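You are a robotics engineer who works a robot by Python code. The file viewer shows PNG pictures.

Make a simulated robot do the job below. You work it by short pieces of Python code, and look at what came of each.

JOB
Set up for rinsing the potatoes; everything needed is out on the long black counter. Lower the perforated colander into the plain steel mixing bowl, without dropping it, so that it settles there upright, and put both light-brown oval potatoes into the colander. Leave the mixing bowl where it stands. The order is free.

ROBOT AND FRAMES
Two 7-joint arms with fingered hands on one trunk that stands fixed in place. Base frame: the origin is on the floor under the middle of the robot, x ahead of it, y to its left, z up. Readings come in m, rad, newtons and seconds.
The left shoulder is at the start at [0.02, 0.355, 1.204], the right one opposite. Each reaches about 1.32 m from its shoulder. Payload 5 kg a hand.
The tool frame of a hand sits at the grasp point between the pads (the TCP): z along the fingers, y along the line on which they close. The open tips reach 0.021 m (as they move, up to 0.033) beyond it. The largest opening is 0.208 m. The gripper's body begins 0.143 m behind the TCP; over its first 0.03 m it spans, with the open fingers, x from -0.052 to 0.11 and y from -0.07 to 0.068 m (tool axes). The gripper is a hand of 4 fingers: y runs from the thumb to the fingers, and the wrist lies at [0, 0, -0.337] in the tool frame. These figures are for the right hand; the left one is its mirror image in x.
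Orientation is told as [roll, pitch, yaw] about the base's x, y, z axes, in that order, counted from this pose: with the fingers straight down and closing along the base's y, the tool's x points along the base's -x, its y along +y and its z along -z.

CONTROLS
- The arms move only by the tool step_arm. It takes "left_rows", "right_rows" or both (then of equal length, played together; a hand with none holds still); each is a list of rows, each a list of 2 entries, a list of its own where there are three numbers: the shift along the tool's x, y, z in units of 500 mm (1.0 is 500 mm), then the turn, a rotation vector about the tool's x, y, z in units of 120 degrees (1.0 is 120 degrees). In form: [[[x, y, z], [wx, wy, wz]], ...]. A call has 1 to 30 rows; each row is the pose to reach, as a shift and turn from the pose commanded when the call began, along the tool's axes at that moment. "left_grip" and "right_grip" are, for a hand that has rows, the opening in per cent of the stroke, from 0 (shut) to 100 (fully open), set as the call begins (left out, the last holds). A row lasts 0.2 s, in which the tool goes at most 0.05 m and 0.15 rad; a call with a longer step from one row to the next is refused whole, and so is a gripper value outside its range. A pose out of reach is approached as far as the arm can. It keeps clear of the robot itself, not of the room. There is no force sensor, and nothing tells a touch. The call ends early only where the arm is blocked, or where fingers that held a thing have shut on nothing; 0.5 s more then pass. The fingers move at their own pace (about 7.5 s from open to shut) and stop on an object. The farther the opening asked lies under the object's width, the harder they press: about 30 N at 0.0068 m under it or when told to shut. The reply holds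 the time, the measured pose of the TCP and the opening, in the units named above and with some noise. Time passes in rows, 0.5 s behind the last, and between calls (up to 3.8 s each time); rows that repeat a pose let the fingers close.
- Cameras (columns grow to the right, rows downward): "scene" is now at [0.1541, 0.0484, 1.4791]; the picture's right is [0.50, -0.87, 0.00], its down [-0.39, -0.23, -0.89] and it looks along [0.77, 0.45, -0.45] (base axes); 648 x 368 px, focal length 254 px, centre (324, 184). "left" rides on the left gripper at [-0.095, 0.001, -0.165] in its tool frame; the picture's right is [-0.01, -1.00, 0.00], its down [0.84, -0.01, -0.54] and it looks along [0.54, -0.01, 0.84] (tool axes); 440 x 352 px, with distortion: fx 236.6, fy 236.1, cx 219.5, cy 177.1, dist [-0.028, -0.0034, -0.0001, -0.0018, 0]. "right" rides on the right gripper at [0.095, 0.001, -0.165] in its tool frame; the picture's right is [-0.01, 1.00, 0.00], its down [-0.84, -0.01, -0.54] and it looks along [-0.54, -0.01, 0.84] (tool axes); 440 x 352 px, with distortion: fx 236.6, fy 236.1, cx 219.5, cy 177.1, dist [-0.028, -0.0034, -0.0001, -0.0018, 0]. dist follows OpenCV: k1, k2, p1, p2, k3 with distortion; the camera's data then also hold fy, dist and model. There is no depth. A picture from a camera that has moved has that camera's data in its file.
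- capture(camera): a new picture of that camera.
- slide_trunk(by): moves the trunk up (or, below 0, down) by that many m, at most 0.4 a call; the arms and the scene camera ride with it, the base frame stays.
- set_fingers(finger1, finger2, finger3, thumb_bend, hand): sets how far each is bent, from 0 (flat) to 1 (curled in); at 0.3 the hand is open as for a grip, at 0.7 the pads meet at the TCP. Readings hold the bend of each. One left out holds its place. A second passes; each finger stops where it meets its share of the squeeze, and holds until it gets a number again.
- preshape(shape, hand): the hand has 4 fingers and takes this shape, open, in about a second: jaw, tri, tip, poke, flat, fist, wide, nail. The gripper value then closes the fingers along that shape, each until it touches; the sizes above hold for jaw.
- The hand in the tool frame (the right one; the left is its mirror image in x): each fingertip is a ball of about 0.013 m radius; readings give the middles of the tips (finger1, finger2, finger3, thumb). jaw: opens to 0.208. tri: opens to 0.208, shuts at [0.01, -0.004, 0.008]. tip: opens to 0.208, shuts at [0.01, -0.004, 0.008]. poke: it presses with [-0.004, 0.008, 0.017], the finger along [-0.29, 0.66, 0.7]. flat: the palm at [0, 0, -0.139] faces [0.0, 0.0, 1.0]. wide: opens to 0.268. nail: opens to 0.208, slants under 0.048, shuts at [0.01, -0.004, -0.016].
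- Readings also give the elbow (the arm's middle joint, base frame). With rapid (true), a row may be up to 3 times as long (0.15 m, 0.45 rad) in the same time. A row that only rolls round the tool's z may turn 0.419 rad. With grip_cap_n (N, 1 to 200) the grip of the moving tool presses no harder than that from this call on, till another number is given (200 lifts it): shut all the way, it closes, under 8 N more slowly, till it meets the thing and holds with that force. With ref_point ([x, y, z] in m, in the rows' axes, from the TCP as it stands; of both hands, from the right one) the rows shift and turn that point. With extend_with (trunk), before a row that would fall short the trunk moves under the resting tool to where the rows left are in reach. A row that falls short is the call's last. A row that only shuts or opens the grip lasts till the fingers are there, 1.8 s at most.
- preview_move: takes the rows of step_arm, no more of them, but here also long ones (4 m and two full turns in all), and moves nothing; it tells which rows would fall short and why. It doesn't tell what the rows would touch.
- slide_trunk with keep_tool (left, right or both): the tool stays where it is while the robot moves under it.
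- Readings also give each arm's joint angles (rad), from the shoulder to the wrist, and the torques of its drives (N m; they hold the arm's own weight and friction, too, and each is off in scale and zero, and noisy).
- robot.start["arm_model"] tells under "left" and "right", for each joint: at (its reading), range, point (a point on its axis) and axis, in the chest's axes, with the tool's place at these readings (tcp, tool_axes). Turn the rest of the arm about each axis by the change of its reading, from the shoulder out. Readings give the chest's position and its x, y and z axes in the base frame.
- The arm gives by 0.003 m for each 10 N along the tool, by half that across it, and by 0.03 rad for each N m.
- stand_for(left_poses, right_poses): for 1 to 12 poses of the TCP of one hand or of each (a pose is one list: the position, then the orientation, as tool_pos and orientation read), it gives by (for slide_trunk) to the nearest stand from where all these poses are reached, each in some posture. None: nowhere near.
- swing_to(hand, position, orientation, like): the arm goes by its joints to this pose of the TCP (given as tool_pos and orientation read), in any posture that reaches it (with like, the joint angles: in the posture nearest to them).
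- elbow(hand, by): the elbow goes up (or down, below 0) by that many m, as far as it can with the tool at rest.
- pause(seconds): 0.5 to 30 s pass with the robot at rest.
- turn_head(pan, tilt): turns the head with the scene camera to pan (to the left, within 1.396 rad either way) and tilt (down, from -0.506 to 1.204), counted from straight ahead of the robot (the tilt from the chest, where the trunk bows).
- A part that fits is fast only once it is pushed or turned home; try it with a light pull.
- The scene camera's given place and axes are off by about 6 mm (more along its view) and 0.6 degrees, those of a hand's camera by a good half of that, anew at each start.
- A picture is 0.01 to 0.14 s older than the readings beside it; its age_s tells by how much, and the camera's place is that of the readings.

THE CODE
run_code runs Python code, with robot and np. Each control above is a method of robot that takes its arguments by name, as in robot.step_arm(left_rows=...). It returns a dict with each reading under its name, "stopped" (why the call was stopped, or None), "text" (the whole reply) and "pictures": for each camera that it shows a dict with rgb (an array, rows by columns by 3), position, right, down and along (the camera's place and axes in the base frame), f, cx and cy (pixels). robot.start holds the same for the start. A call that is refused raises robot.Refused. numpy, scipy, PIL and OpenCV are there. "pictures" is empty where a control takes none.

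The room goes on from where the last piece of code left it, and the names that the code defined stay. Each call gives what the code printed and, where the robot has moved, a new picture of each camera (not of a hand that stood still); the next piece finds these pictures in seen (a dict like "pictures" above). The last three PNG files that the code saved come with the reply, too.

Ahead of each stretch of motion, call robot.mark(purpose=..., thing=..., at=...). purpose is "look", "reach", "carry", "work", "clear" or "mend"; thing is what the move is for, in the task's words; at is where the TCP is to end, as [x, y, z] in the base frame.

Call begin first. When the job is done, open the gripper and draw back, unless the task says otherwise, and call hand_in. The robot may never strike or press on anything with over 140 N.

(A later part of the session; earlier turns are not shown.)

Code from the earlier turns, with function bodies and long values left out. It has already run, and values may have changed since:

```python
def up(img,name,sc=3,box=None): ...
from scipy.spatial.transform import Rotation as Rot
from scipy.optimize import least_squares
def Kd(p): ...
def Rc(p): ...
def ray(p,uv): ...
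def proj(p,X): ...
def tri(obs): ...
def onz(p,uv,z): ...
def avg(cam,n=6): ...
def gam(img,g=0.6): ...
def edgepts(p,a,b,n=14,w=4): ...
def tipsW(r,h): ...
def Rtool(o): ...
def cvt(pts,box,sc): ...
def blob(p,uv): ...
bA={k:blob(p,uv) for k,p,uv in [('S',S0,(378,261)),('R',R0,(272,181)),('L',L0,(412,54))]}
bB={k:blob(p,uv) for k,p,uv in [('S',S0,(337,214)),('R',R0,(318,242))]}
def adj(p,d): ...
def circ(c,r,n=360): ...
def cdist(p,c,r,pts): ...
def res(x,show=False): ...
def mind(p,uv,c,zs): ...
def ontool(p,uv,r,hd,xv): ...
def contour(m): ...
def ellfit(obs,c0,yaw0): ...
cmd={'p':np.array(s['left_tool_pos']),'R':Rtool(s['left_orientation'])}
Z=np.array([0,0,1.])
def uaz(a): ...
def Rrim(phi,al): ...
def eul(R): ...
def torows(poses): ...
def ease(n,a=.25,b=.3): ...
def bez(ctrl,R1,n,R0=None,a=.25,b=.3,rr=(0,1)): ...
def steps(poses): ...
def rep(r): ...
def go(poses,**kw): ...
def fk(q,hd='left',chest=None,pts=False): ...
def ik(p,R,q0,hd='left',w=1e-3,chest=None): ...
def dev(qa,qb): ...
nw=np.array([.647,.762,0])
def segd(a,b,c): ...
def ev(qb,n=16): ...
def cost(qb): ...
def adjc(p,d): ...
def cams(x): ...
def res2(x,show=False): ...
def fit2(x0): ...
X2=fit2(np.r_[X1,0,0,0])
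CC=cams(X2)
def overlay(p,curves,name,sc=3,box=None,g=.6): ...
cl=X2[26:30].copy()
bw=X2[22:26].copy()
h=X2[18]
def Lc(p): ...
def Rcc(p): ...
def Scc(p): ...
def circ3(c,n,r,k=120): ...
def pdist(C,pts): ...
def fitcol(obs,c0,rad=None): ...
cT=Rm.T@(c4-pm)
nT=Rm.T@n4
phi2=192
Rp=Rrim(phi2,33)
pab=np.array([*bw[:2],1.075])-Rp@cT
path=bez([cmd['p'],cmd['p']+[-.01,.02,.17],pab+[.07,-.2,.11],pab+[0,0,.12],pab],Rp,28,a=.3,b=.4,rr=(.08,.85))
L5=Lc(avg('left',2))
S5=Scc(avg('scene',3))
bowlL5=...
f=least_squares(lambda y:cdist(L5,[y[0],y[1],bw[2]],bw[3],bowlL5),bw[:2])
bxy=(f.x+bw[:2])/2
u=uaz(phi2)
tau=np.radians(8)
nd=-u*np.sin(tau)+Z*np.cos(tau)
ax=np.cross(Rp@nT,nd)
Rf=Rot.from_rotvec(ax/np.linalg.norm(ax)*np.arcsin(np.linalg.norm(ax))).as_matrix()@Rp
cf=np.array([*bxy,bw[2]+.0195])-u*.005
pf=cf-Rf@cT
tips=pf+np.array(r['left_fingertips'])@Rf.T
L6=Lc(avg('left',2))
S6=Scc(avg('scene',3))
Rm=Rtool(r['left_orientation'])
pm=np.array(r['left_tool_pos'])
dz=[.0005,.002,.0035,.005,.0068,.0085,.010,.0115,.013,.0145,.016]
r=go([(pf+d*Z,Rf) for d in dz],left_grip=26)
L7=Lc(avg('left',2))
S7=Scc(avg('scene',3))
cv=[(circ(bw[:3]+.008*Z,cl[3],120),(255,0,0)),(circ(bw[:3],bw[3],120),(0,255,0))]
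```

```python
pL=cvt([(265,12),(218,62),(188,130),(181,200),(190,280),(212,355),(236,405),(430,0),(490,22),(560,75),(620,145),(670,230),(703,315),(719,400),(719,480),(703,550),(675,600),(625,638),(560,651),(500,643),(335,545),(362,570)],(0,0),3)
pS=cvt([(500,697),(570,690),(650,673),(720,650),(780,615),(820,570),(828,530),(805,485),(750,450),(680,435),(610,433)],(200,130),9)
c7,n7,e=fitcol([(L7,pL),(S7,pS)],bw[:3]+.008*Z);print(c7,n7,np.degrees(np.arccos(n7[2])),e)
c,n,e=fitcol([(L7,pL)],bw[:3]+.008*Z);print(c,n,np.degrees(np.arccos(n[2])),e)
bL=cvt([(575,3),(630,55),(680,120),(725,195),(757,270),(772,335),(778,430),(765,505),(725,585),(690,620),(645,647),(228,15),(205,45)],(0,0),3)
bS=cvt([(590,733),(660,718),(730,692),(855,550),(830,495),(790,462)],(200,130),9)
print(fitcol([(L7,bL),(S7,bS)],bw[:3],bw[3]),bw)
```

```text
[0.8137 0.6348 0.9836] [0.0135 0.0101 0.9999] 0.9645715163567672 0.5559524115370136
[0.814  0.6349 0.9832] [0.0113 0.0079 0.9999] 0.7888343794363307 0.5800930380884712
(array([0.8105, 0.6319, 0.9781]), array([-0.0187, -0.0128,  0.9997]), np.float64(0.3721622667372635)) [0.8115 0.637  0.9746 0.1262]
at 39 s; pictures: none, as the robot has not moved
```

```python
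def ellfit(obs,c0,yaw0,hz=None):
    rs=[[ray(p,u) for u in c[::max(1,len(c)//40)]] for p,c in obs]
    O=np.array([o for r in rs for o,v in r]);V=np.array([v for r in rs for o,v in r])
    def fn(y):
        M=Rot.from_euler('z',y[6]).as_matrix()/y[3:6]
        o=(O-y[:3])@M;v=V@M;v/=np.linalg.norm(v,axis=1)[:,None]
        return np.r_[(np.linalg.norm(np.cross(o,v),axis=1)-1)*.035,0 if hz is None else y[2]-y[5]-hz]
    f=least_squares(fn,[*c0,.048,.032,.03,yaw0],x_scale=[.01]*6+[.3]);return f.x,f.fun.std()
obsA=[(CC[k],contour(v[1])) for k,v in bA.items()];obsB=[(CC[k],contour(v[1])) for k,v in bB.items()]
EA,e=ellfit(obsA,X2[31:34],-.7,h);print(EA,e)
EB,e=ellfit(obsB,X2[34:37],.5,h);print(EB,e)
def handS(yt):
    k=(yt-.040)/(.117-.040);L=lambda a,b:np.array(a)+(np.array(b)-np.array(a))*k
    J=[np.array([yt,.008,.013]),L([.063,-.023,.016],[.112,-.029,.016]),L([.081,-.072,.019],[.096,-.08,.019]),np.array([.05,-.15,.02])]
    ch=np.vstack([np.linspace(a,b,5)[:-1] for a,b in zip(J,J[1:])]+[J[-1]])
    S=[np.c_[np.full(len(ch),sx*.029),sy*ch[:,0],ch[:,1:]] for sx in(-1,1) for sy in(-1,1)]
    ex=[[-.095,0,-.17,.03]]+[[0,y,z,.058] for y in(-.025,.025) for z in(-.19,-.23)]+[[0,0,z,.055] for z in(-.28,-.337)]
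    return np.vstack(S+[np.array(ex)])
tt=np.linspace(0,1,25)
profC=np.vstack([[0,-.104],np.c_[.056+.0575*np.sin(tt*np.pi/2),-.104+.104*tt],[.131,0]])
def sdC(X,c):
    q=np.c_[np.linalg.norm(X[:,:2]-c[:2],axis=1),X[:,2]-c[2]]
    A=profC[:-1];D=profC[1:]-A
    t=np.clip(((q[:,None]-A)*D).sum(2)/(D*D).sum(1),0,1);d=np.linalg.norm(q[:,None]-A-t[...,None]*D,axis=2).min(1)
    ins=(q[:,1]>=np.interp(q[:,0],profC[:,0],profC[:,1]))|(q[:,0]>.131)
    return np.where(ins,d,-d)
def sdE(X,c,R,ax):
    q=(X-c)@R;k0=np.linalg.norm(q/ax,axis=1);k1=np.linalg.norm(q/ax**2,axis=1);return k0*(k0-1)/k1
i=np.arange(160)+.5;sph=np.c_[np.cos(i*2.39996)*np.sqrt(1-(1-i/80)**2),np.sin(i*2.39996)*np.sqrt(1-(1-i/80)**2),1-i/80]
def Rdown(yaz,lean=(0,0)):
    # lean: rotation that tips the wrist toward the horizontal vector lean (rad)
    return Rot.from_rotvec(np.cross(Z,[lean[0],lean[1],0])).as_matrix()@Rrim(yaz+180,0)
def placeopt(yaz,cP,RP,axP,yt,cC,other=None,pref=None,p0=(0,0),maxlean=.45,wl=.01,free=False):
    H=np.vstack([handS(yt),handS(yt+.006)]);Sp=cP+(sph*axP)@RP.T
    def parts(y):
        R=Rdown(yaz+(y[5]*57.3 if free else 0),y[3:5]);Hw=y[:3]+H[:,:3]@R.T;Pw=y[:3]+Sp@R.T
        g=[sdC(Hw,cC)-H[:,3]-.002,sdC(Pw,cC),1.159-Hw@nw-H[:,3]-.02]
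        if other is not None: g+=[sdE(Hw,*other)-H[:,3]-.001,sdE(Pw,*other)]
        return R,y[:3]+R@cP,g
    def fn(y):
        R,c,g=parts(y)
        return np.r_[c[2]-(cC[2]-.104),np.sqrt(wl)*.1*y[3:6],np.minimum(np.concatenate(g),0)*15,(c[:2]-cC[:2]-pref)*.9 if pref is not None else 0]
    f=least_squares(fn,[cC[0]+p0[0],cC[1]+p0[1],cC[2]-.02,-p0[0]*5,-p0[1]*5,0],x_scale=[.01]*3+[.1]*3,bounds=([-9,-9,0,-maxlean,-maxlean,-1.],[9,9,9,maxlean,maxlean,1.]),max_nfev=150)
    R,c,g=parts(f.x);return f.x[:3],R,c,f.x[3:],[round(float(a.min()),4) for a in g]
cC=c7.copy()
for nm,RP,yt in [('width',np.eye(3),.042),('length',Rot.from_euler('z',90,degrees=True).as_matrix(),.052)]:
    yaz=50 if nm=='width' else -40
    p,R,c,l,g=placeopt(yaz,np.array([0,0,.008]),RP,EB[3:6],yt,cC,pref=.035*nw[:2],p0=.02*nw[:2]);print(nm,'first',c-cC+[0,0,.104],l,g)
    oth=(np.array([c[0],c[1],cC[2]-.104+EB[5]]),Rot.from_euler('z',-40,degrees=True).as_matrix(),EB[3:6])
    for nm2,RP2,yt2 in [('width',np.eye(3),.04),('length',Rot.from_euler('z',90,degrees=True).as_matrix(),.049)]:
        p,R,c2,l,g=placeopt(50 if nm2=='width' else -40,np.array([0,0,.008]),RP2,EA[3:6],yt2,cC,other=oth,p0=-.03*nw[:2]);print('   second',nm2,c2-cC+[0,0,.104],l,g)
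```

```text
[ 0.7834  0.2146  0.877   0.0486  0.0355  0.0219 -0.7468] 0.0016977982830588898
[0.9622 0.4604 0.877  0.0538 0.0339 0.0259 0.466 ] 0.0015118229371939896
width first [0.0111 0.0132 0.0274] [-0.169  -0.2013  0.    ] [-0.0, 0.001, 0.0337]
   second width [-0.0194 -0.7785  0.    ] [0. 0. 0.] [0.5455, 0.6156, 0.6332, 0.6044, 0.6688]
   second length [-0.0194 -0.7785  0.    ] [0. 0. 0.] [0.5538, 0.6158, 0.6764, 0.6256, 0.6686]
length first [0.0136 0.0162 0.0363] [-0.2448 -0.2916  0.    ] [-0.0001, 0.0092, 0.0674]
   second width [-0.0194 -0.7785  0.    ] [0. 0. 0.] [0.5455, 0.6156, 0.6332, 0.6076, 0.6721]
   second length [-0.0194 -0.7785  0.    ] [0. 0. 0.] [0.5538, 0.6158, 0.6764, 0.6291, 0.6719]
at 39 s; pictures: none, as the robot has not moved
```

```python
def placeopt(yaz,cP,RP,axP,yt,cC,other=None,pref=None,p0=(0,0),maxlean=.45,wl=.01,free=False):
    H=np.vstack([handS(yt),handS(yt+.006)]);Sp=cP+(sph*axP)@RP.T
    def parts(y):
        R=Rdown(yaz+(y[5]*57.3 if free else 0),y[3:5]);Hw=y[:3]+H[:,:3]@R.T;Pw=y[:3]+Sp@R.T
        g=[sdC(Hw,cC)-H[:,3]-.002,sdC(Pw,cC),1.159-Hw@nw-H[:,3]-.02]
        if other is not None: g+=[sdE(Hw,*other)-H[:,3]-.001,sdE(Pw,*other)]
        return R,y[:3]+R@cP,g
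    def fn(y):
        R,c,g=parts(y)
        return np.r_[c[2]-(cC[2]-.104),np.sqrt(wl)*.1*y[3:6],np.minimum(np.concatenate(g),0)*15,(c[:2]-cC[:2]-pref)*.9 if pref is not None else 0]
    f=least_squares(fn,[cC[0]+p0[0],cC[1]+p0[1],cC[2]-.02,-p0[0]*5,-p0[1]*5,0],x_scale=[.01]*3+[.1]*3,bounds=([cC[0]-.06,cC[1]-.06,cC[2]-.09,-maxlean,-maxlean,-1.],[cC[0]+.06,cC[1]+.06,cC[2]+.05,maxlean,maxlean,1.]),max_nfev=400)
    R,c,g=parts(f.x);return f.x[:3],R,c,f.x[3:],[round(float(a.min()),4) for a in g]
for off in [.02,.03]:
    oth=(cC+off*nw+Z*(EB[5]-.104),Rot.from_euler('z',-40,degrees=True).as_matrix(),EB[3:6])
    for nm2,RP2,yt2,yz in [('width',np.eye(3),.04,50),('length',Rot.from_euler('z',90,degrees=True).as_matrix(),.049,-40),('widthT',np.eye(3),.04,-40),('width45',np.eye(3),.04,10)]:
        p,R,c2,l,g=placeopt(yz,np.array([0,0,.008]),RP2,EA[3:6],yt2,cC,other=oth,p0=-.03*nw[:2]);print(off,'second',nm2,c2-cC+[0,0,.104],l,g)
qn=np.array(r['left_joint angles'])
def pickchk(E,yaz,lean,yt,dz=0):
    R=Rdown(yaz,lean);p=E[:3]+dz*Z-R[:,2]*.008;H=handS(yt);Hw=p+H[:,:3]@R.T
    cb=min((sdC(Hw-R[:,2]*d,cC)-H[:,3]).min() for d in np.arange(0,.15,.01))
    q,e=ik(p,R,qn)
    return p,R,dict(counter=round((Hw[:,2]-H[:,3]).min()-h,4),bowl=round(cb,4),q=q,e=round(e,4))
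for yaz,yt,lean in [(-63,.056,(0,0)),(-63,.056,.12*uaz(240)[:2]),(-63,.056,.2*uaz(235)[:2]),(27,.068,.12*uaz(200)[:2])]:
    p,R,o=pickchk(EB,yaz,lean,yt);print(yaz,lean,o)
    print(robot.preview_move(left_rows=torows([(cmd['p']+.08*Z,cmd['R']),(p-R[:,2]*.17,R),(p,R)]))['text'].split('\n')[0])
```

```text
0.02 second width [-0.014  -0.0167  0.0636] [ 0.0186  0.0225 -0.    ] [-0.0001, 0.0365, 0.0469, -0.0, -0.0002]
0.02 second length [-0.0267 -0.029   0.0546] [ 0.2361  0.2381 -0.    ] [-0.0001, 0.0213, -0.0, 0.0021, -0.0001]
0.02 second widthT [-0.0219 -0.0306  0.0612] [ 0.      0.0741 -0.    ] [-0.0001, 0.0135, 0.0918, 0.0052, -0.0001]
0.02 second width45 [ 0.0003 -0.029   0.0632] [ 0.0723 -0.0761  0.    ] [-0.0001, 0.0189, 0.0509, -0.0, -0.0001]
0.03 second width [-0.0099 -0.0119  0.0606] [-0.0262 -0.0302 -0.    ] [-0.0, 0.0378, 0.0462, -0.0001, -0.0001]
0.03 second length [-0.026  -0.0222  0.0483] [ 0.269   0.1881 -0.    ] [-0.0001, 0.021, -0.0, 0.0004, -0.0001]
0.03 second widthT [-0.0251 -0.0331  0.0546] [ 0.0862  0.155  -0.    ] [-0.0001, 0.0094, 0.0556, 0.0085, -0.0001]
0.03 second width45 [ 0.0038 -0.0237  0.0602] [ 0.0264 -0.1291  0.    ] [-0.0001, 0.0202, 0.0504, -0.0, -0.0001]
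-63 (0, 0) {'counter': np.float64(0.0128), 'bowl': np.float64(-0.0081), 'q': array([ 1.6768,  0.4302, -1.8375,  0.6852,  1.8041, -1.5062, -0.8649]), 'e': np.float64(0.0)}
every row is in reach
-63 [-0.06   -0.1039] {'counter': np.float64(0.0062), 'bowl': np.float64(-0.0037), 'q': array([ 1.7216,  0.4615, -1.9118,  0.8467,  1.7351, -1.4388, -0.7387]), 'e': np.float64(0.0)}
every row is in reach
-63 [-0.1147 -0.1638] {'counter': np.float64(0.0025), 'bowl': np.float64(-0.0011), 'q': array([ 1.7542,  0.4844, -1.9618,  0.9581,  1.6817, -1.3856, -0.6478]), 'e': np.float64(0.0)}
every row is in reach
27 [-0.1128 -0.041 ] {'counter': np.float64(0.0043), 'bowl': np.float64(0.0439), 'q': array([ 1.7497,  0.5243, -1.9459,  0.9375,  1.7855, -1.3476,  0.8499]), 'e': np.float64(0.0)}
every row is in reach
at 39 s; pictures: scene
```

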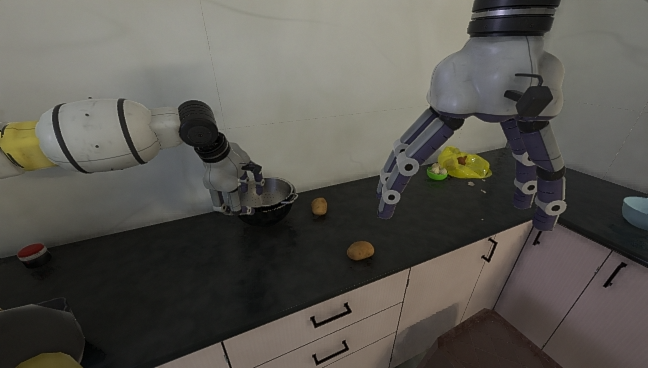

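```python
RA=Rdown(np.degrees(EA[6])+90);pA=EA[:3]-RA[:,2]*.008
pre=pA+.075*Z
path=bez([cmd['p'],cmd['p']+[-.01,0,.1],pre+[-.02,.08,.14],pre],RA,18,rr=(.12,.9))
print(steps(path));t=robot.preview_move(left_rows=torows(path))['text'];print(t)
if t.startswith('every'):
    robot.mark(purpose="reach",thing="potato (near the counter's edge)",at=pA.tolist())
    r=go(path,left_grip=46)
    L8=Lc(avg('left',2));S8=Scc(avg('scene',3))
    PA=EA[:3]+(sph*EA[3:6])@Rot.from_euler('z',EA[6]).as_matrix().T
    overlay(L8,[(PA,(255,0,0)),(circ(cC,cl[3],120),(255,0,0))],'a.png',3)
    overlay(S8,[(circ(cC,cl[3],120),(255,0,0)),(circ(bw[:3],bw[3],120),(0,255,0))],'b.png',9,(200,130,330,240))
```

```text
(np.float64(0.03264540768994132), 0.06829639163064256)
every row is in reach
left fingertips at the last pose, as now bent (base frame): [[0.832, 0.224, 0.952], [0.789, 0.264, 0.952], [0.735, 0.205, 0.952], [0.778, 0.165, 0.952]]
t 43.4 stopped None
left_tool_pos [0.7824, 0.2175, 0.9607]
left_orientation [0.001, 0.002, -0.746]
left_gripper_width 0.0952
left_bend [0.52, 0.52, 0.52, 0.52]
left_fingertips [[-0.0288, 0.0603, 0.0083], [0.0283, 0.0599, 0.0083], [0.0293, -0.0606, 0.0085], [-0.0301, -0.0617, 0.0095]]
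left_joint angles [1.97, 0.459, -2.005, 1.454, 1.96, -1.384, 1.705]
left_joint torques [58.01, -3.65, 24.77, -7.13, 0.06, 0.08, 0.17]
left_elbow [0.4598, 0.5526, 1.3737]
chest position [-0.0, -0.0008, 1.2033]
err [-0.001   0.0029  0.0007] [0.0021 0.0008 0.0008]
at 43 s; pictures: scene, left, a.png, b.png
```

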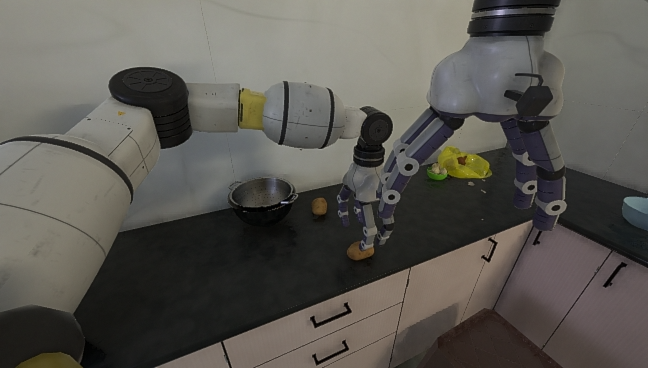

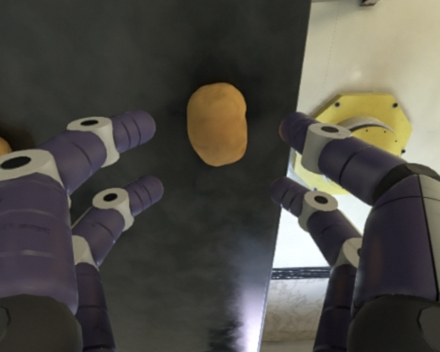

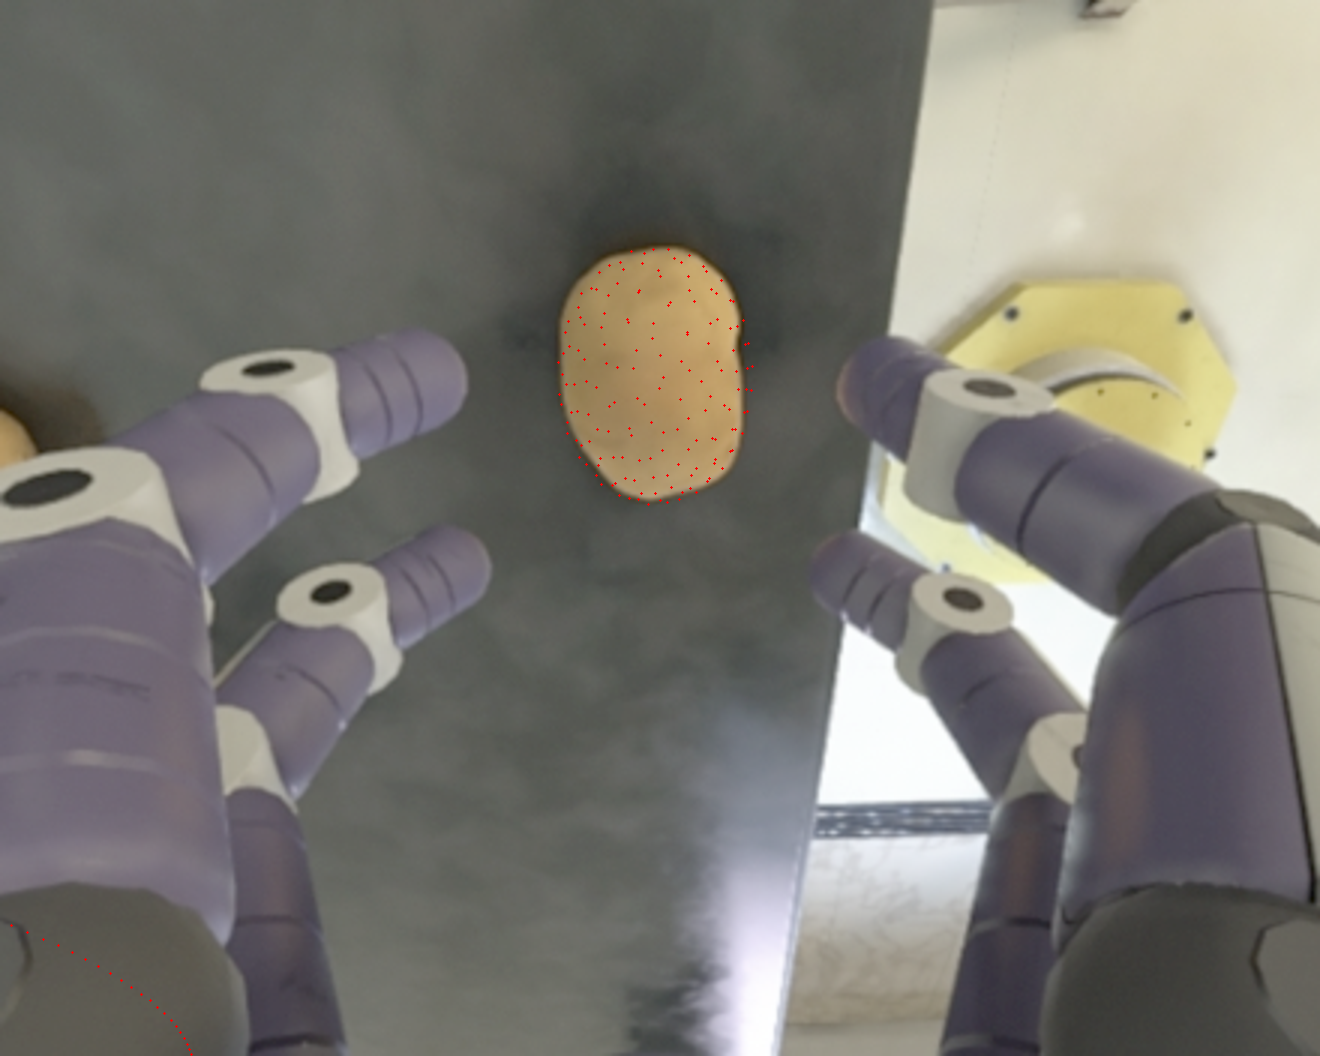

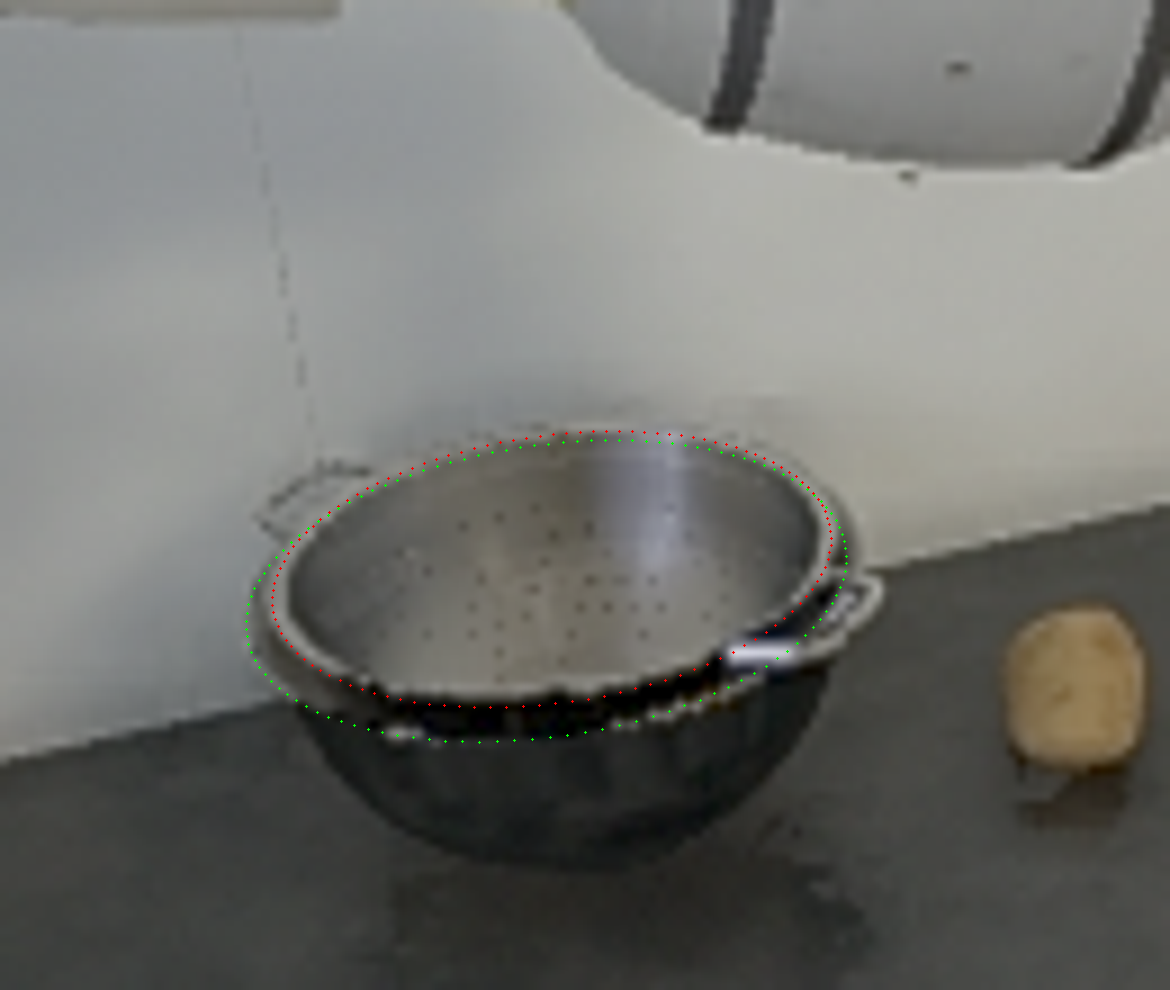

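```python
pA=EA[:3]-RA[:,2]*.008-.002*Z+RA[:,1]*.001
robot.mark(purpose="reach",thing="potato (near the counter's edge)",at=pA.tolist())
r=go(bez([cmd['p'],pA],RA,6))
r=go([(pA,RA)]*2,left_grip=0,grip_cap_n=15)
L9=Lc(avg('left',2));overlay(L9,[(PA,(255,0,0))],'a.png',3)
```

```text
t 45.1 stopped None
left_tool_pos [0.784, 0.2162, 0.8828]
left_orientation [-0.001, 0.0, -0.746]
left_gripper_width 0.0952
left_bend [0.52, 0.52, 0.52, 0.52]
left_fingertips [[-0.0288, 0.0603, 0.0083], [0.0283, 0.0599, 0.0083], [0.0293, -0.0606, 0.0085], [-0.0301, -0.0617, 0.0095]]
left_joint angles [1.901, 0.454, -2.053, 1.47, 1.913, -1.286, 1.721]
left_joint torques [59.02, -3.25, 24.72, -6.34, -0.06, 0.03, 0.27]
left_elbow [0.4736, 0.5504, 1.34]
chest position [0.0001, -0.0007, 1.2031]
err [-0.0001  0.0008 -0.0002] [-0.0007  0.0007  0.0008]
t 47.9 stopped None
left_tool_pos [0.784, 0.2159, 0.8823]
left_orientation [0.0, -0.001, -0.746]
left_gripper_width 0.0511
left_bend [0.6, 0.62, 0.6, 0.6]
left_fingertips [[-0.0289, 0.0397, 0.0082], [0.029, 0.0349, 0.0082], [0.0294, -0.0398, 0.0081], [-0.0305, -0.0375, 0.0076]]
left_joint angles [1.901, 0.452, -2.053, 1.47, 1.913, -1.285, 1.721]
left_joint torques [59.7, -2.51, 24.99, -6.72, -0.02, -0.04, 0.19]
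left_elbow [0.471, 0.548, 1.3426]
chest position [0.0002, -0.0007, 1.2031]
err [-0.0001  0.0005 -0.0007] [-0.0007 -0.0007  0.0008]
at 48 s; pictures: scene, left, a.png
```

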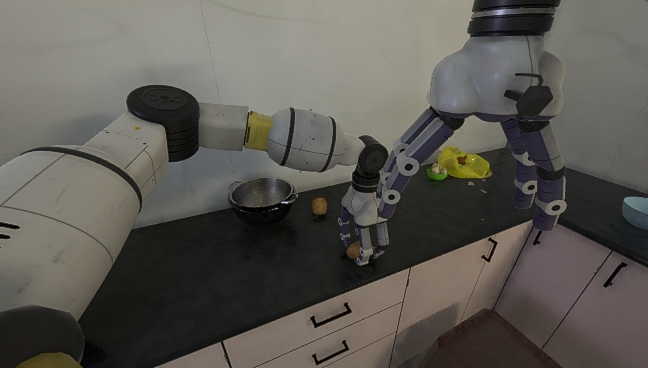

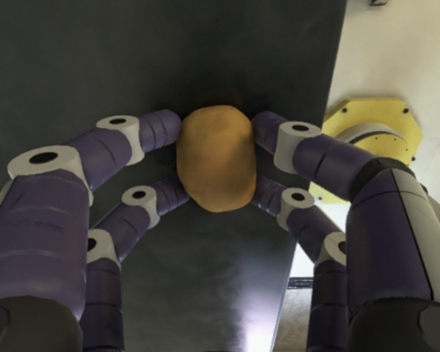

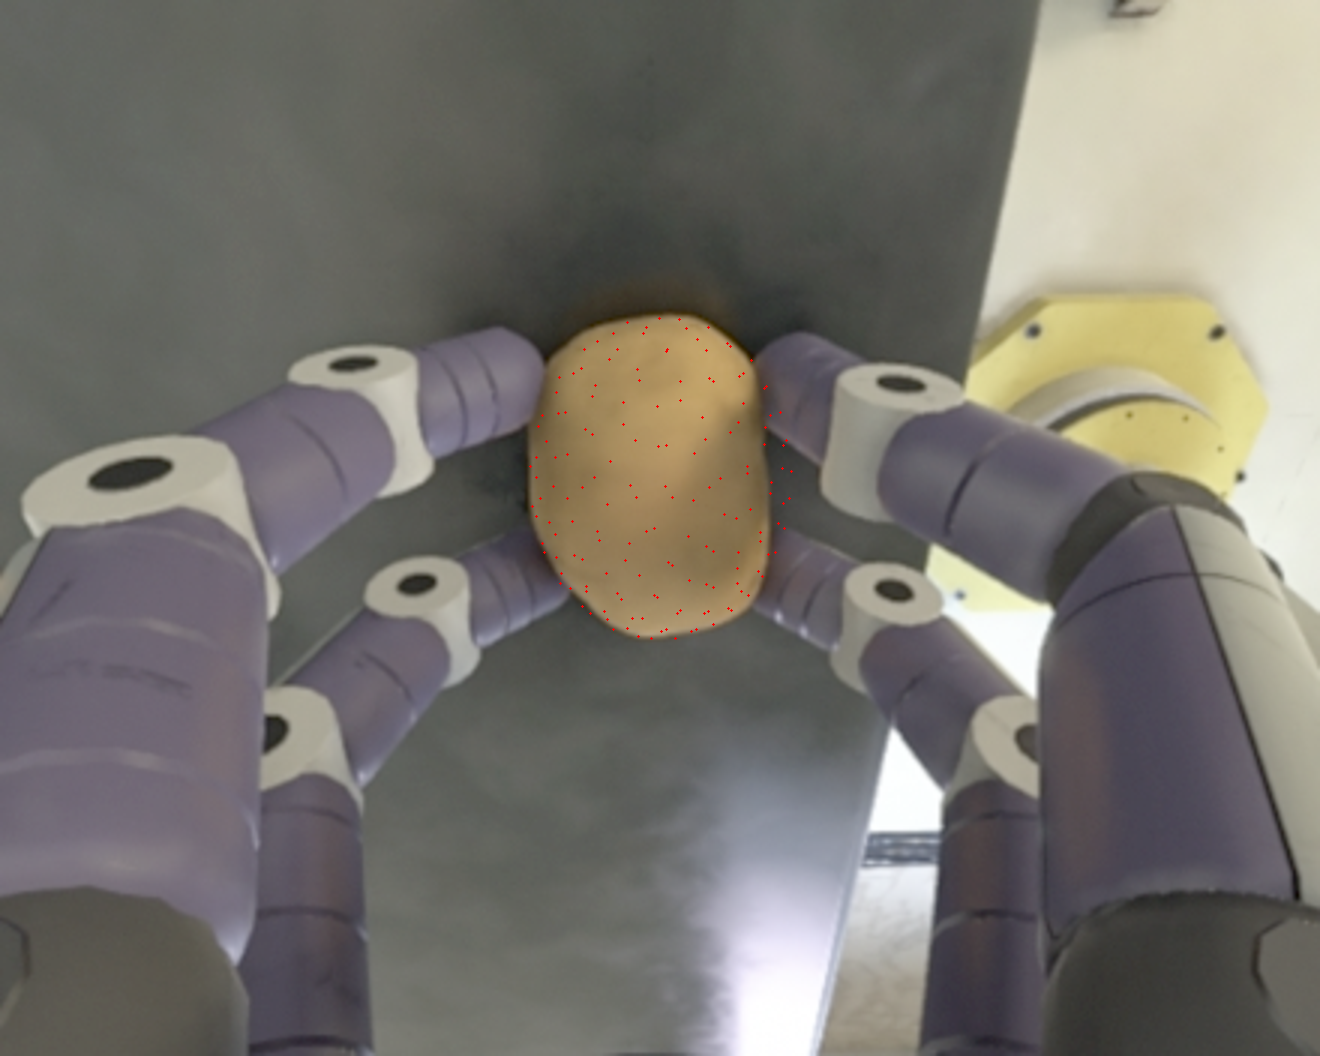

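```python
cC=np.array([.8145,.6353,.9845])
axA=np.array([.049,.034,.025]);cP=np.array([0,0,.0055])
pl,Rl,c,l,g=placeopt(-30,cP,np.eye(3),axA,.039,cC,pref=.042*uaz(150)[:2],p0=.02*uaz(150)[:2]);print(pl,c-cC+[0,0,.104],l,g)
def chk(path,yt,P=None,other=None):
    H=handS(yt);o=[]
    for p,R in path:
        Hw=p+H[:,:3]@R.T;d=[(sdC(Hw,cC)-H[:,3]).min()]
        if P is not None: d.append(sdC(p+P@R.T,cC).min())
        if other is not None:
            d.append((sdE(Hw,*other)-H[:,3]).min())
            if P is not None: d.append(sdE(p+P@R.T,*other).min())
        o.append([*p,*d])
    return np.array(o)
path=bez([cmd['p'],cmd['p']+[0,.01,.2],pl-Rl[:,2]*.2+[0,-.12,0],pl-Rl[:,2]*.05+.23*Z+[0,.01,0],pl-Rl[:,2]*.08+.04*Z,pl],Rl,30,a=.2,b=.45,rr=(.06,.75))
print(steps(path));print(chk(path,.039,cP+sph*axA)[10:])
t=robot.preview_move(left_rows=torows(path))['text'];print(t)
```

```text
[0.7968 0.6455 0.9168] [-0.0191  0.0111  0.0311] [ 0.2683 -0.1549 -0.    ] [-0.0, 0.0051, 0.0567]
(np.float64(0.029409852489046123), 0.08705373699704211)
[[0.8086 0.3743 1.0693 0.1069 0.1113]
 [0.8114 0.4014 1.0804 0.0969 0.0998]
 [0.8139 0.4291 1.0899 0.0908 0.0928]
 [0.8159 0.4574 1.0976 0.0887 0.0898]
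 [0.8174 0.4862 1.1032 0.0903 0.0896]
 [0.8183 0.5155 1.1061 0.0923 0.0907]
 [0.8185 0.5449 1.1051 0.0888 0.0913]
 [0.8178 0.5733 1.0987 0.0824 0.0905]
 [0.8163 0.5981 1.0848 0.074  0.0876]
 [0.814  0.6163 1.0643 0.0654 0.0815]
 [0.8116 0.6276 1.0407 0.0533 0.0732]
 [0.8093 0.6342 1.0172 0.0399 0.0657]
 [0.8071 0.6381 0.9951 0.0297 0.062 ]
 [0.8049 0.6404 0.9752 0.0191 0.0559]
 [0.8029 0.642  0.9578 0.0099 0.0455]
 [0.801  0.6432 0.9433 0.0065 0.0316]
 [0.7993 0.6441 0.9318 0.0074 0.0201]
 [0.798  0.6449 0.9235 0.0067 0.0118]
 [0.7971 0.6453 0.9185 0.0055 0.0068]
 [0.7968 0.6455 0.9168 0.0038 0.0051]]
every row is in reach
left fingertips at the last pose, as now bent (base frame): [[0.813, 0.603, 0.897], [0.838, 0.655, 0.899], [0.777, 0.691, 0.921], [0.749, 0.638, 0.92]]
at 48 s; pictures: scene
```

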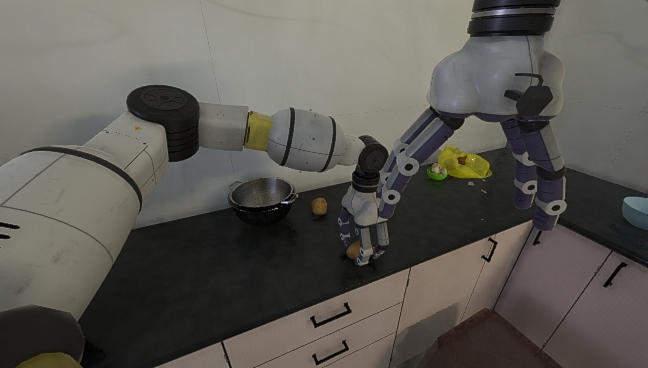

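```python
path=bez([cmd['p'],cmd['p']+[0,.01,.17],pl-Rl[:,2]*.17+[0,-.12,0],pl-Rl[:,2]*.05+.19*Z+[0,.01,0],pl-Rl[:,2]*.09+.02*Z,pl],Rl,28,a=.2,b=.45,rr=(.06,.75))
o=chk(path,.039,cP+sph*axA);print(o[8:,3:].min(0),o[8:18,3:].min(0))
robot.mark(purpose="carry",thing="potato (near the counter's edge)",at=pl.tolist())
r=go(path)
L10=Lc(avg('left',2));S10=Scc(avg('scene',3))
cv=[(circ(cC,cl[3],120),(255,0,0)),(circ(cC-.104*Z,.056,60),(0,255,0))]
overlay(L10,cv[1:],'a.png',3);overlay(S10,cv[:1],'b.png',9,(200,130,330,240))
```

```text
[0.0038 0.0051] [0.0538 0.0612]
t 53.8 stopped None
left_tool_pos [0.7961, 0.6465, 0.9187]
left_orientation [-0.312, 0.001, -2.093]
left_gripper_width 0.0511
left_bend [0.6, 0.62, 0.6, 0.6]
left_fingertips [[-0.0289, 0.0397, 0.0082], [0.029, 0.0349, 0.0082], [0.0294, -0.0398, 0.0081], [-0.0305, -0.0375, 0.0076]]
left_joint angles [1.826, 0.703, -2.035, 0.983, 1.805, -1.733, -0.311]
left_joint torques [57.82, -8.86, 17.22, -4.63, -0.28, -2.0, 0.25]
left_elbow [0.4199, 0.6609, 1.2909]
chest position [-0.0, -0.0008, 1.2031]
err [-0.0007  0.001   0.0019] [0.0019 0.0014 0.0014]
at 54 s; pictures: scene, left, a.png, b.png
```

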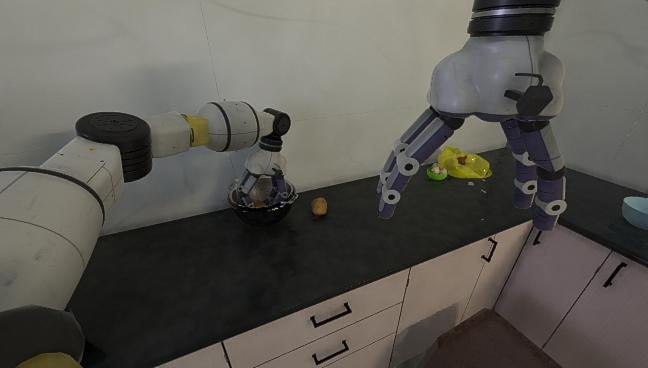

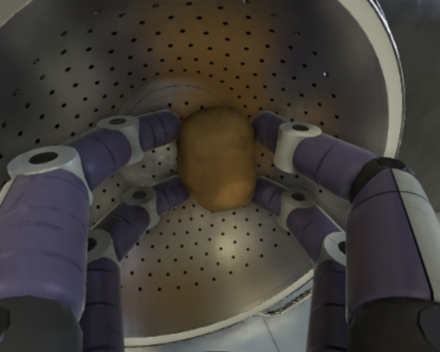

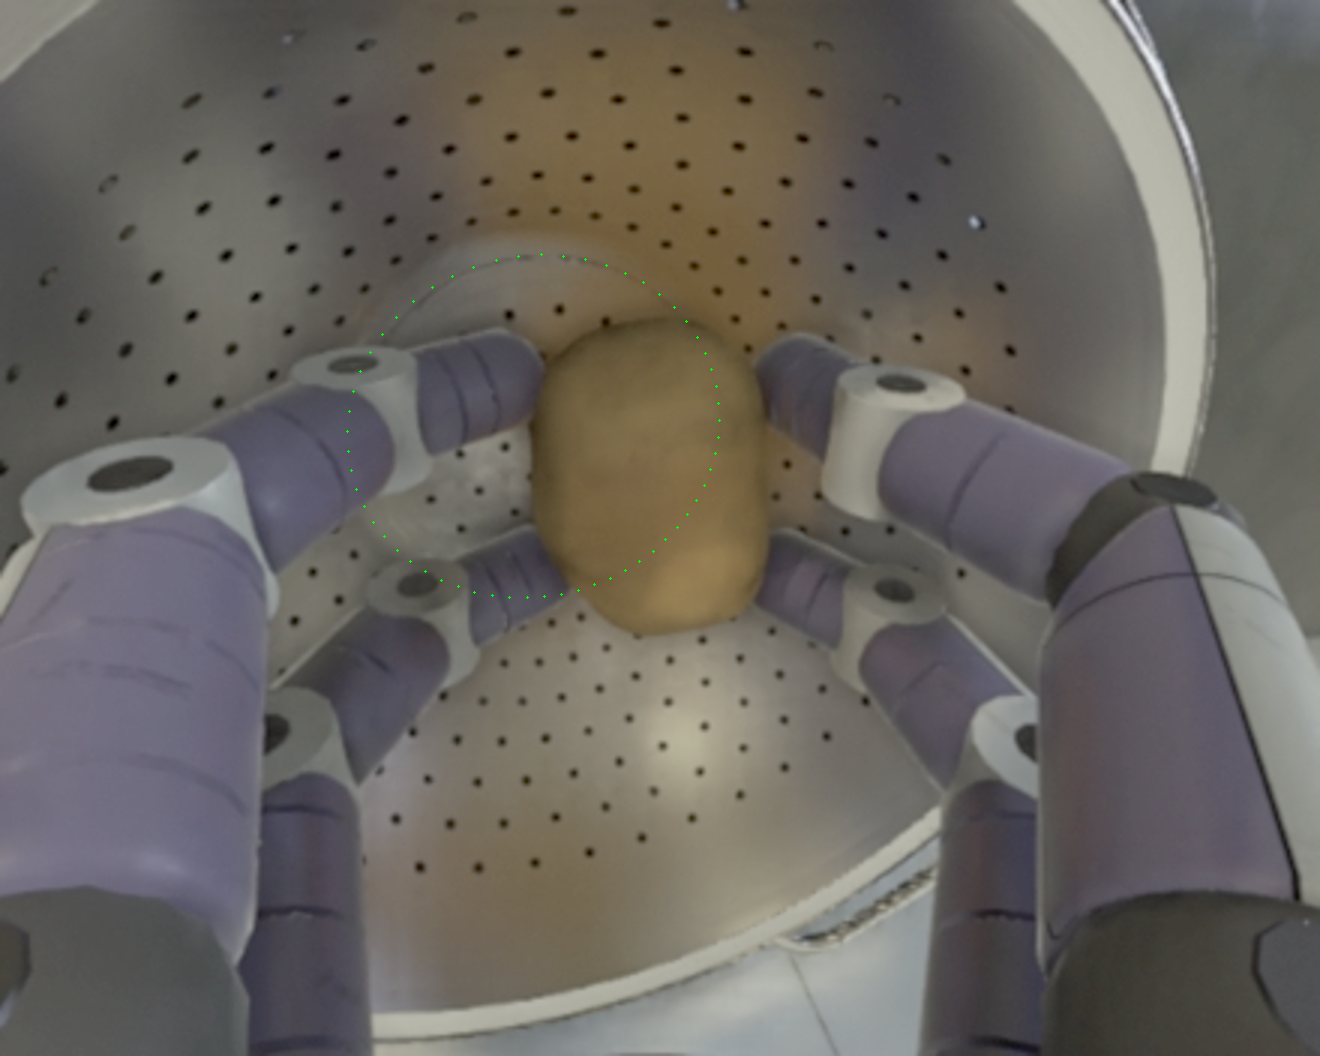

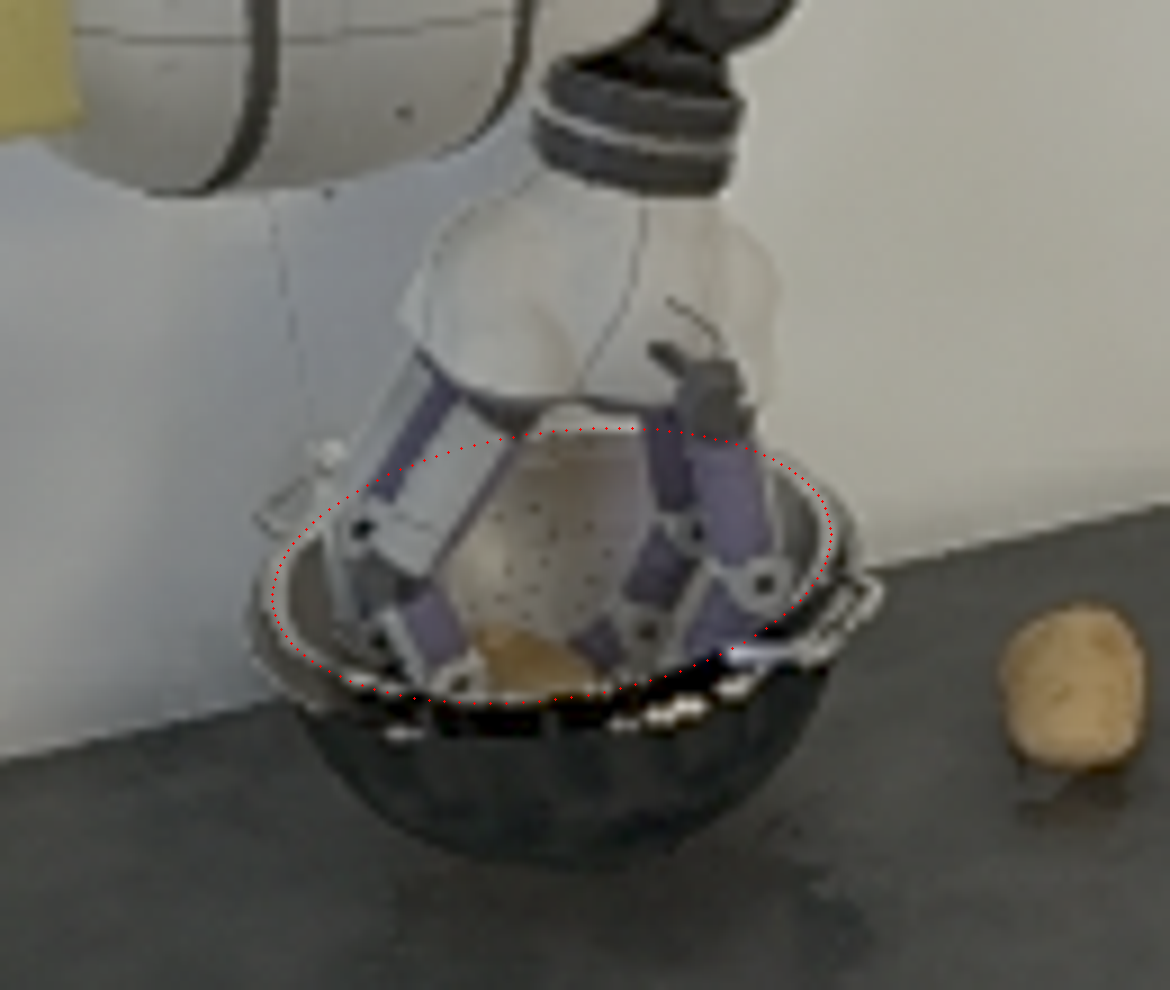

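```python
pout=np.array([cC[0]+.005,cC[1]-.005,1.035])
robot.mark(purpose="clear",thing="potato (in the colander)",at=pout.tolist())
r=go([(pl,Rl)],left_grip=32)
Ro=Rdown(-20,.1*uaz(-30)[:2])
path=bez([pl,pl-Rl[:,2]*.05,pout],Ro,7,a=.5,rr=(.3,1))
print(steps(path),chk(path,.047)[:,3])
r=go(path)
L11=Lc(avg('left',2));overlay(L11,cv,'a.png',3)
```

```text
t 55.1 stopped None
left_tool_pos [0.7962, 0.6461, 0.9192]
left_orientation [-0.309, -0.001, -2.095]
left_gripper_width 0.0687
left_bend [0.57, 0.57, 0.57, 0.57]
left_fingertips [[-0.0286, 0.0472, 0.0083], [0.0286, 0.0447, 0.008], [0.0303, -0.0476, 0.0086], [-0.0303, -0.0456, 0.0083]]
left_joint angles [1.826, 0.703, -2.033, 0.983, 1.805, -1.733, -0.314]
left_joint torques [56.4, -8.17, 17.01, -4.55, -0.53, -1.06, 0.32]
left_elbow [0.419, 0.6593, 1.2922]
chest position [-0.0002, -0.0009, 1.203]
err [-0.0006  0.0006  0.0024] [-0.0013 -0.0002 -0.0006]
(np.float64(0.024218391984569466), 0.07771472520500293) [0.0046 0.0035 0.0068 0.02   0.0314 0.0459 0.0512]
t 57.0 stopped None
left_tool_pos [0.8198, 0.6306, 1.036]
left_orientation [-0.1, 0.022, -1.926]
left_gripper_width 0.0671
left_bend [0.57, 0.57, 0.57, 0.57]
left_fingertips [[-0.0286, 0.0472, 0.0083], [0.0289, 0.0457, 0.0081], [0.0295, -0.0456, 0.0094], [-0.0303, -0.0456, 0.0083]]
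left_joint angles [1.967, 0.775, -1.963, 1.061, 1.834, -1.709, -0.12]
left_joint torques [56.81, -14.27, 22.31, -4.14, -0.36, -0.74, 0.27]
left_elbow [0.3853, 0.688, 1.3407]
chest position [0.0001, -0.0005, 1.2031]
err [0.0003 0.0003 0.001 ] [ 0.0049 -0.0002 -0.0053]
at 57 s; pictures: scene, left, a.png
```

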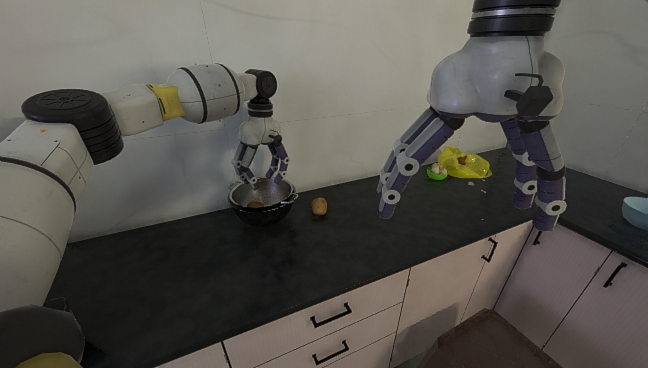

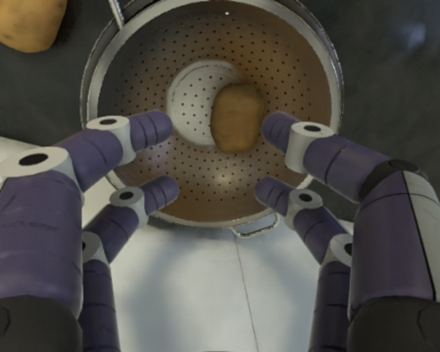

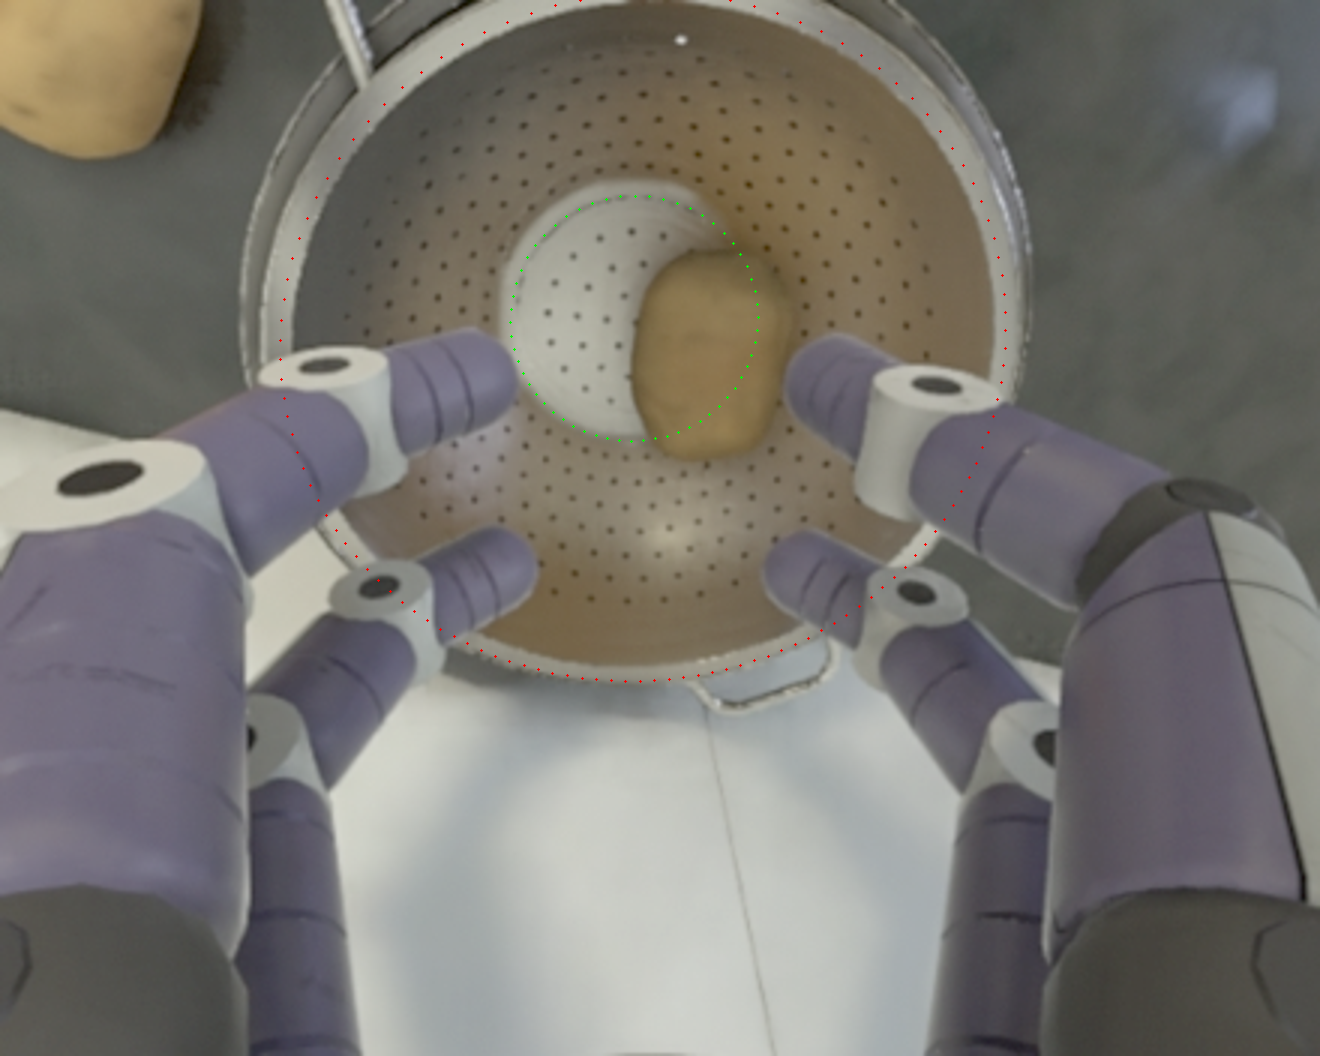

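```python
zA=cC[2]-.104+.026
Apts=np.array([onz(L11,u,zA) for u in cvt([(720,250),(700,461),(632,355),(790,350)],(0,0),3)]);cA=Apts.mean(0);dA=Apts[1]-Apts[0]
print(cA-cC,np.degrees(np.arctan2(dA[1],dA[0])),np.linalg.norm(dA),np.linalg.norm(Apts[3]-Apts[2]))
hp=np.array([cC+uaz(a)*rr for a,rr in [(256,.12),(260,.135),(264,.15),(274,.148),(284,.15),(288,.135),(292,.12)]])
def hchk(path,yt):
    H=handS(yt);return np.array([(np.linalg.norm((p+H[:,:3]@R.T)[:,None]-hp,axis=2).min(1)-H[:,3]).min() for p,R in path])
RB=Rdown(np.degrees(EB[6]),.05*uaz(230)[:2]);pB=EB[:3]-RB[:,2]*.008-.002*Z
pre=pB+.075*Z
path=bez([cmd['p'],cmd['p']+[.05,-.07,.025],pre+[0,-.01,.13],pre],RB,14,rr=(0,.85))
print(steps(path),chk(path,.076)[:,3],hchk(path,.076))
t=robot.preview_move(left_rows=torows(path+[(pB,RB)]))['text'];print(t)
if t.startswith('every') and chk(path,.076)[:,3].min()>.02 and hchk(path,.076).min()>.02:
    robot.mark(purpose="reach",thing="potato (beside the bowl)",at=pB.tolist())
    r=go(path,left_grip=60)
    L12=Lc(avg('left',2))
    PB=EB[:3]+(sph*EB[3:6])@Rot.from_euler('z',EB[6]).as_matrix().T
    overlay(L12,[(PB,(255,0,0)),(hp,(0,255,0))],'a.png',3)
```

```text
[-0.0267  0.015  -0.078 ] 67.56462264429175 0.09475185729852419 0.06870911048191254
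(np.float64(0.02555721891686265), 0.0864644482534141) [0.0289 0.0285 0.0344 0.0422 0.0492 0.0518 0.0522 0.0444 0.0386 0.0411
 0.0488 0.0509 0.0505 0.0503] [0.0538 0.0558 0.0641 0.0595 0.0537 0.0539 0.0513 0.0457 0.0326 0.027
 0.0325 0.0331 0.0322 0.0321]
every row is in reach
left fingertips at the last pose, as now bent (base frame): [[1.017, 0.456, 0.877], [0.99, 0.507, 0.878], [0.908, 0.466, 0.872], [0.935, 0.413, 0.872]]
t 60.2 stopped None
left_tool_pos [0.9621, 0.4602, 0.9593]
left_orientation [0.042, 0.017, -1.103]
left_gripper_width 0.1241
left_bend [0.46, 0.46, 0.46, 0.46]
left_fingertips [[-0.0295, 0.0755, 0.0075], [0.0282, 0.0737, 0.0076], [0.0294, -0.0744, 0.0091], [-0.0304, -0.0746, 0.0076]]
left_joint angles [1.803, 0.431, -1.958, 0.742, 1.883, -1.517, 0.733]
left_joint torques [68.78, -4.74, 15.41, -5.72, -0.25, 0.04, 0.26]
left_elbow [0.4882, 0.5363, 1.3013]
chest position [0.0002, -0.0006, 1.2034]
err [0.0002 0.0001 0.0013] [-0.0042  0.0023  0.0014]
at 60 s; pictures: scene, left, a.png
```

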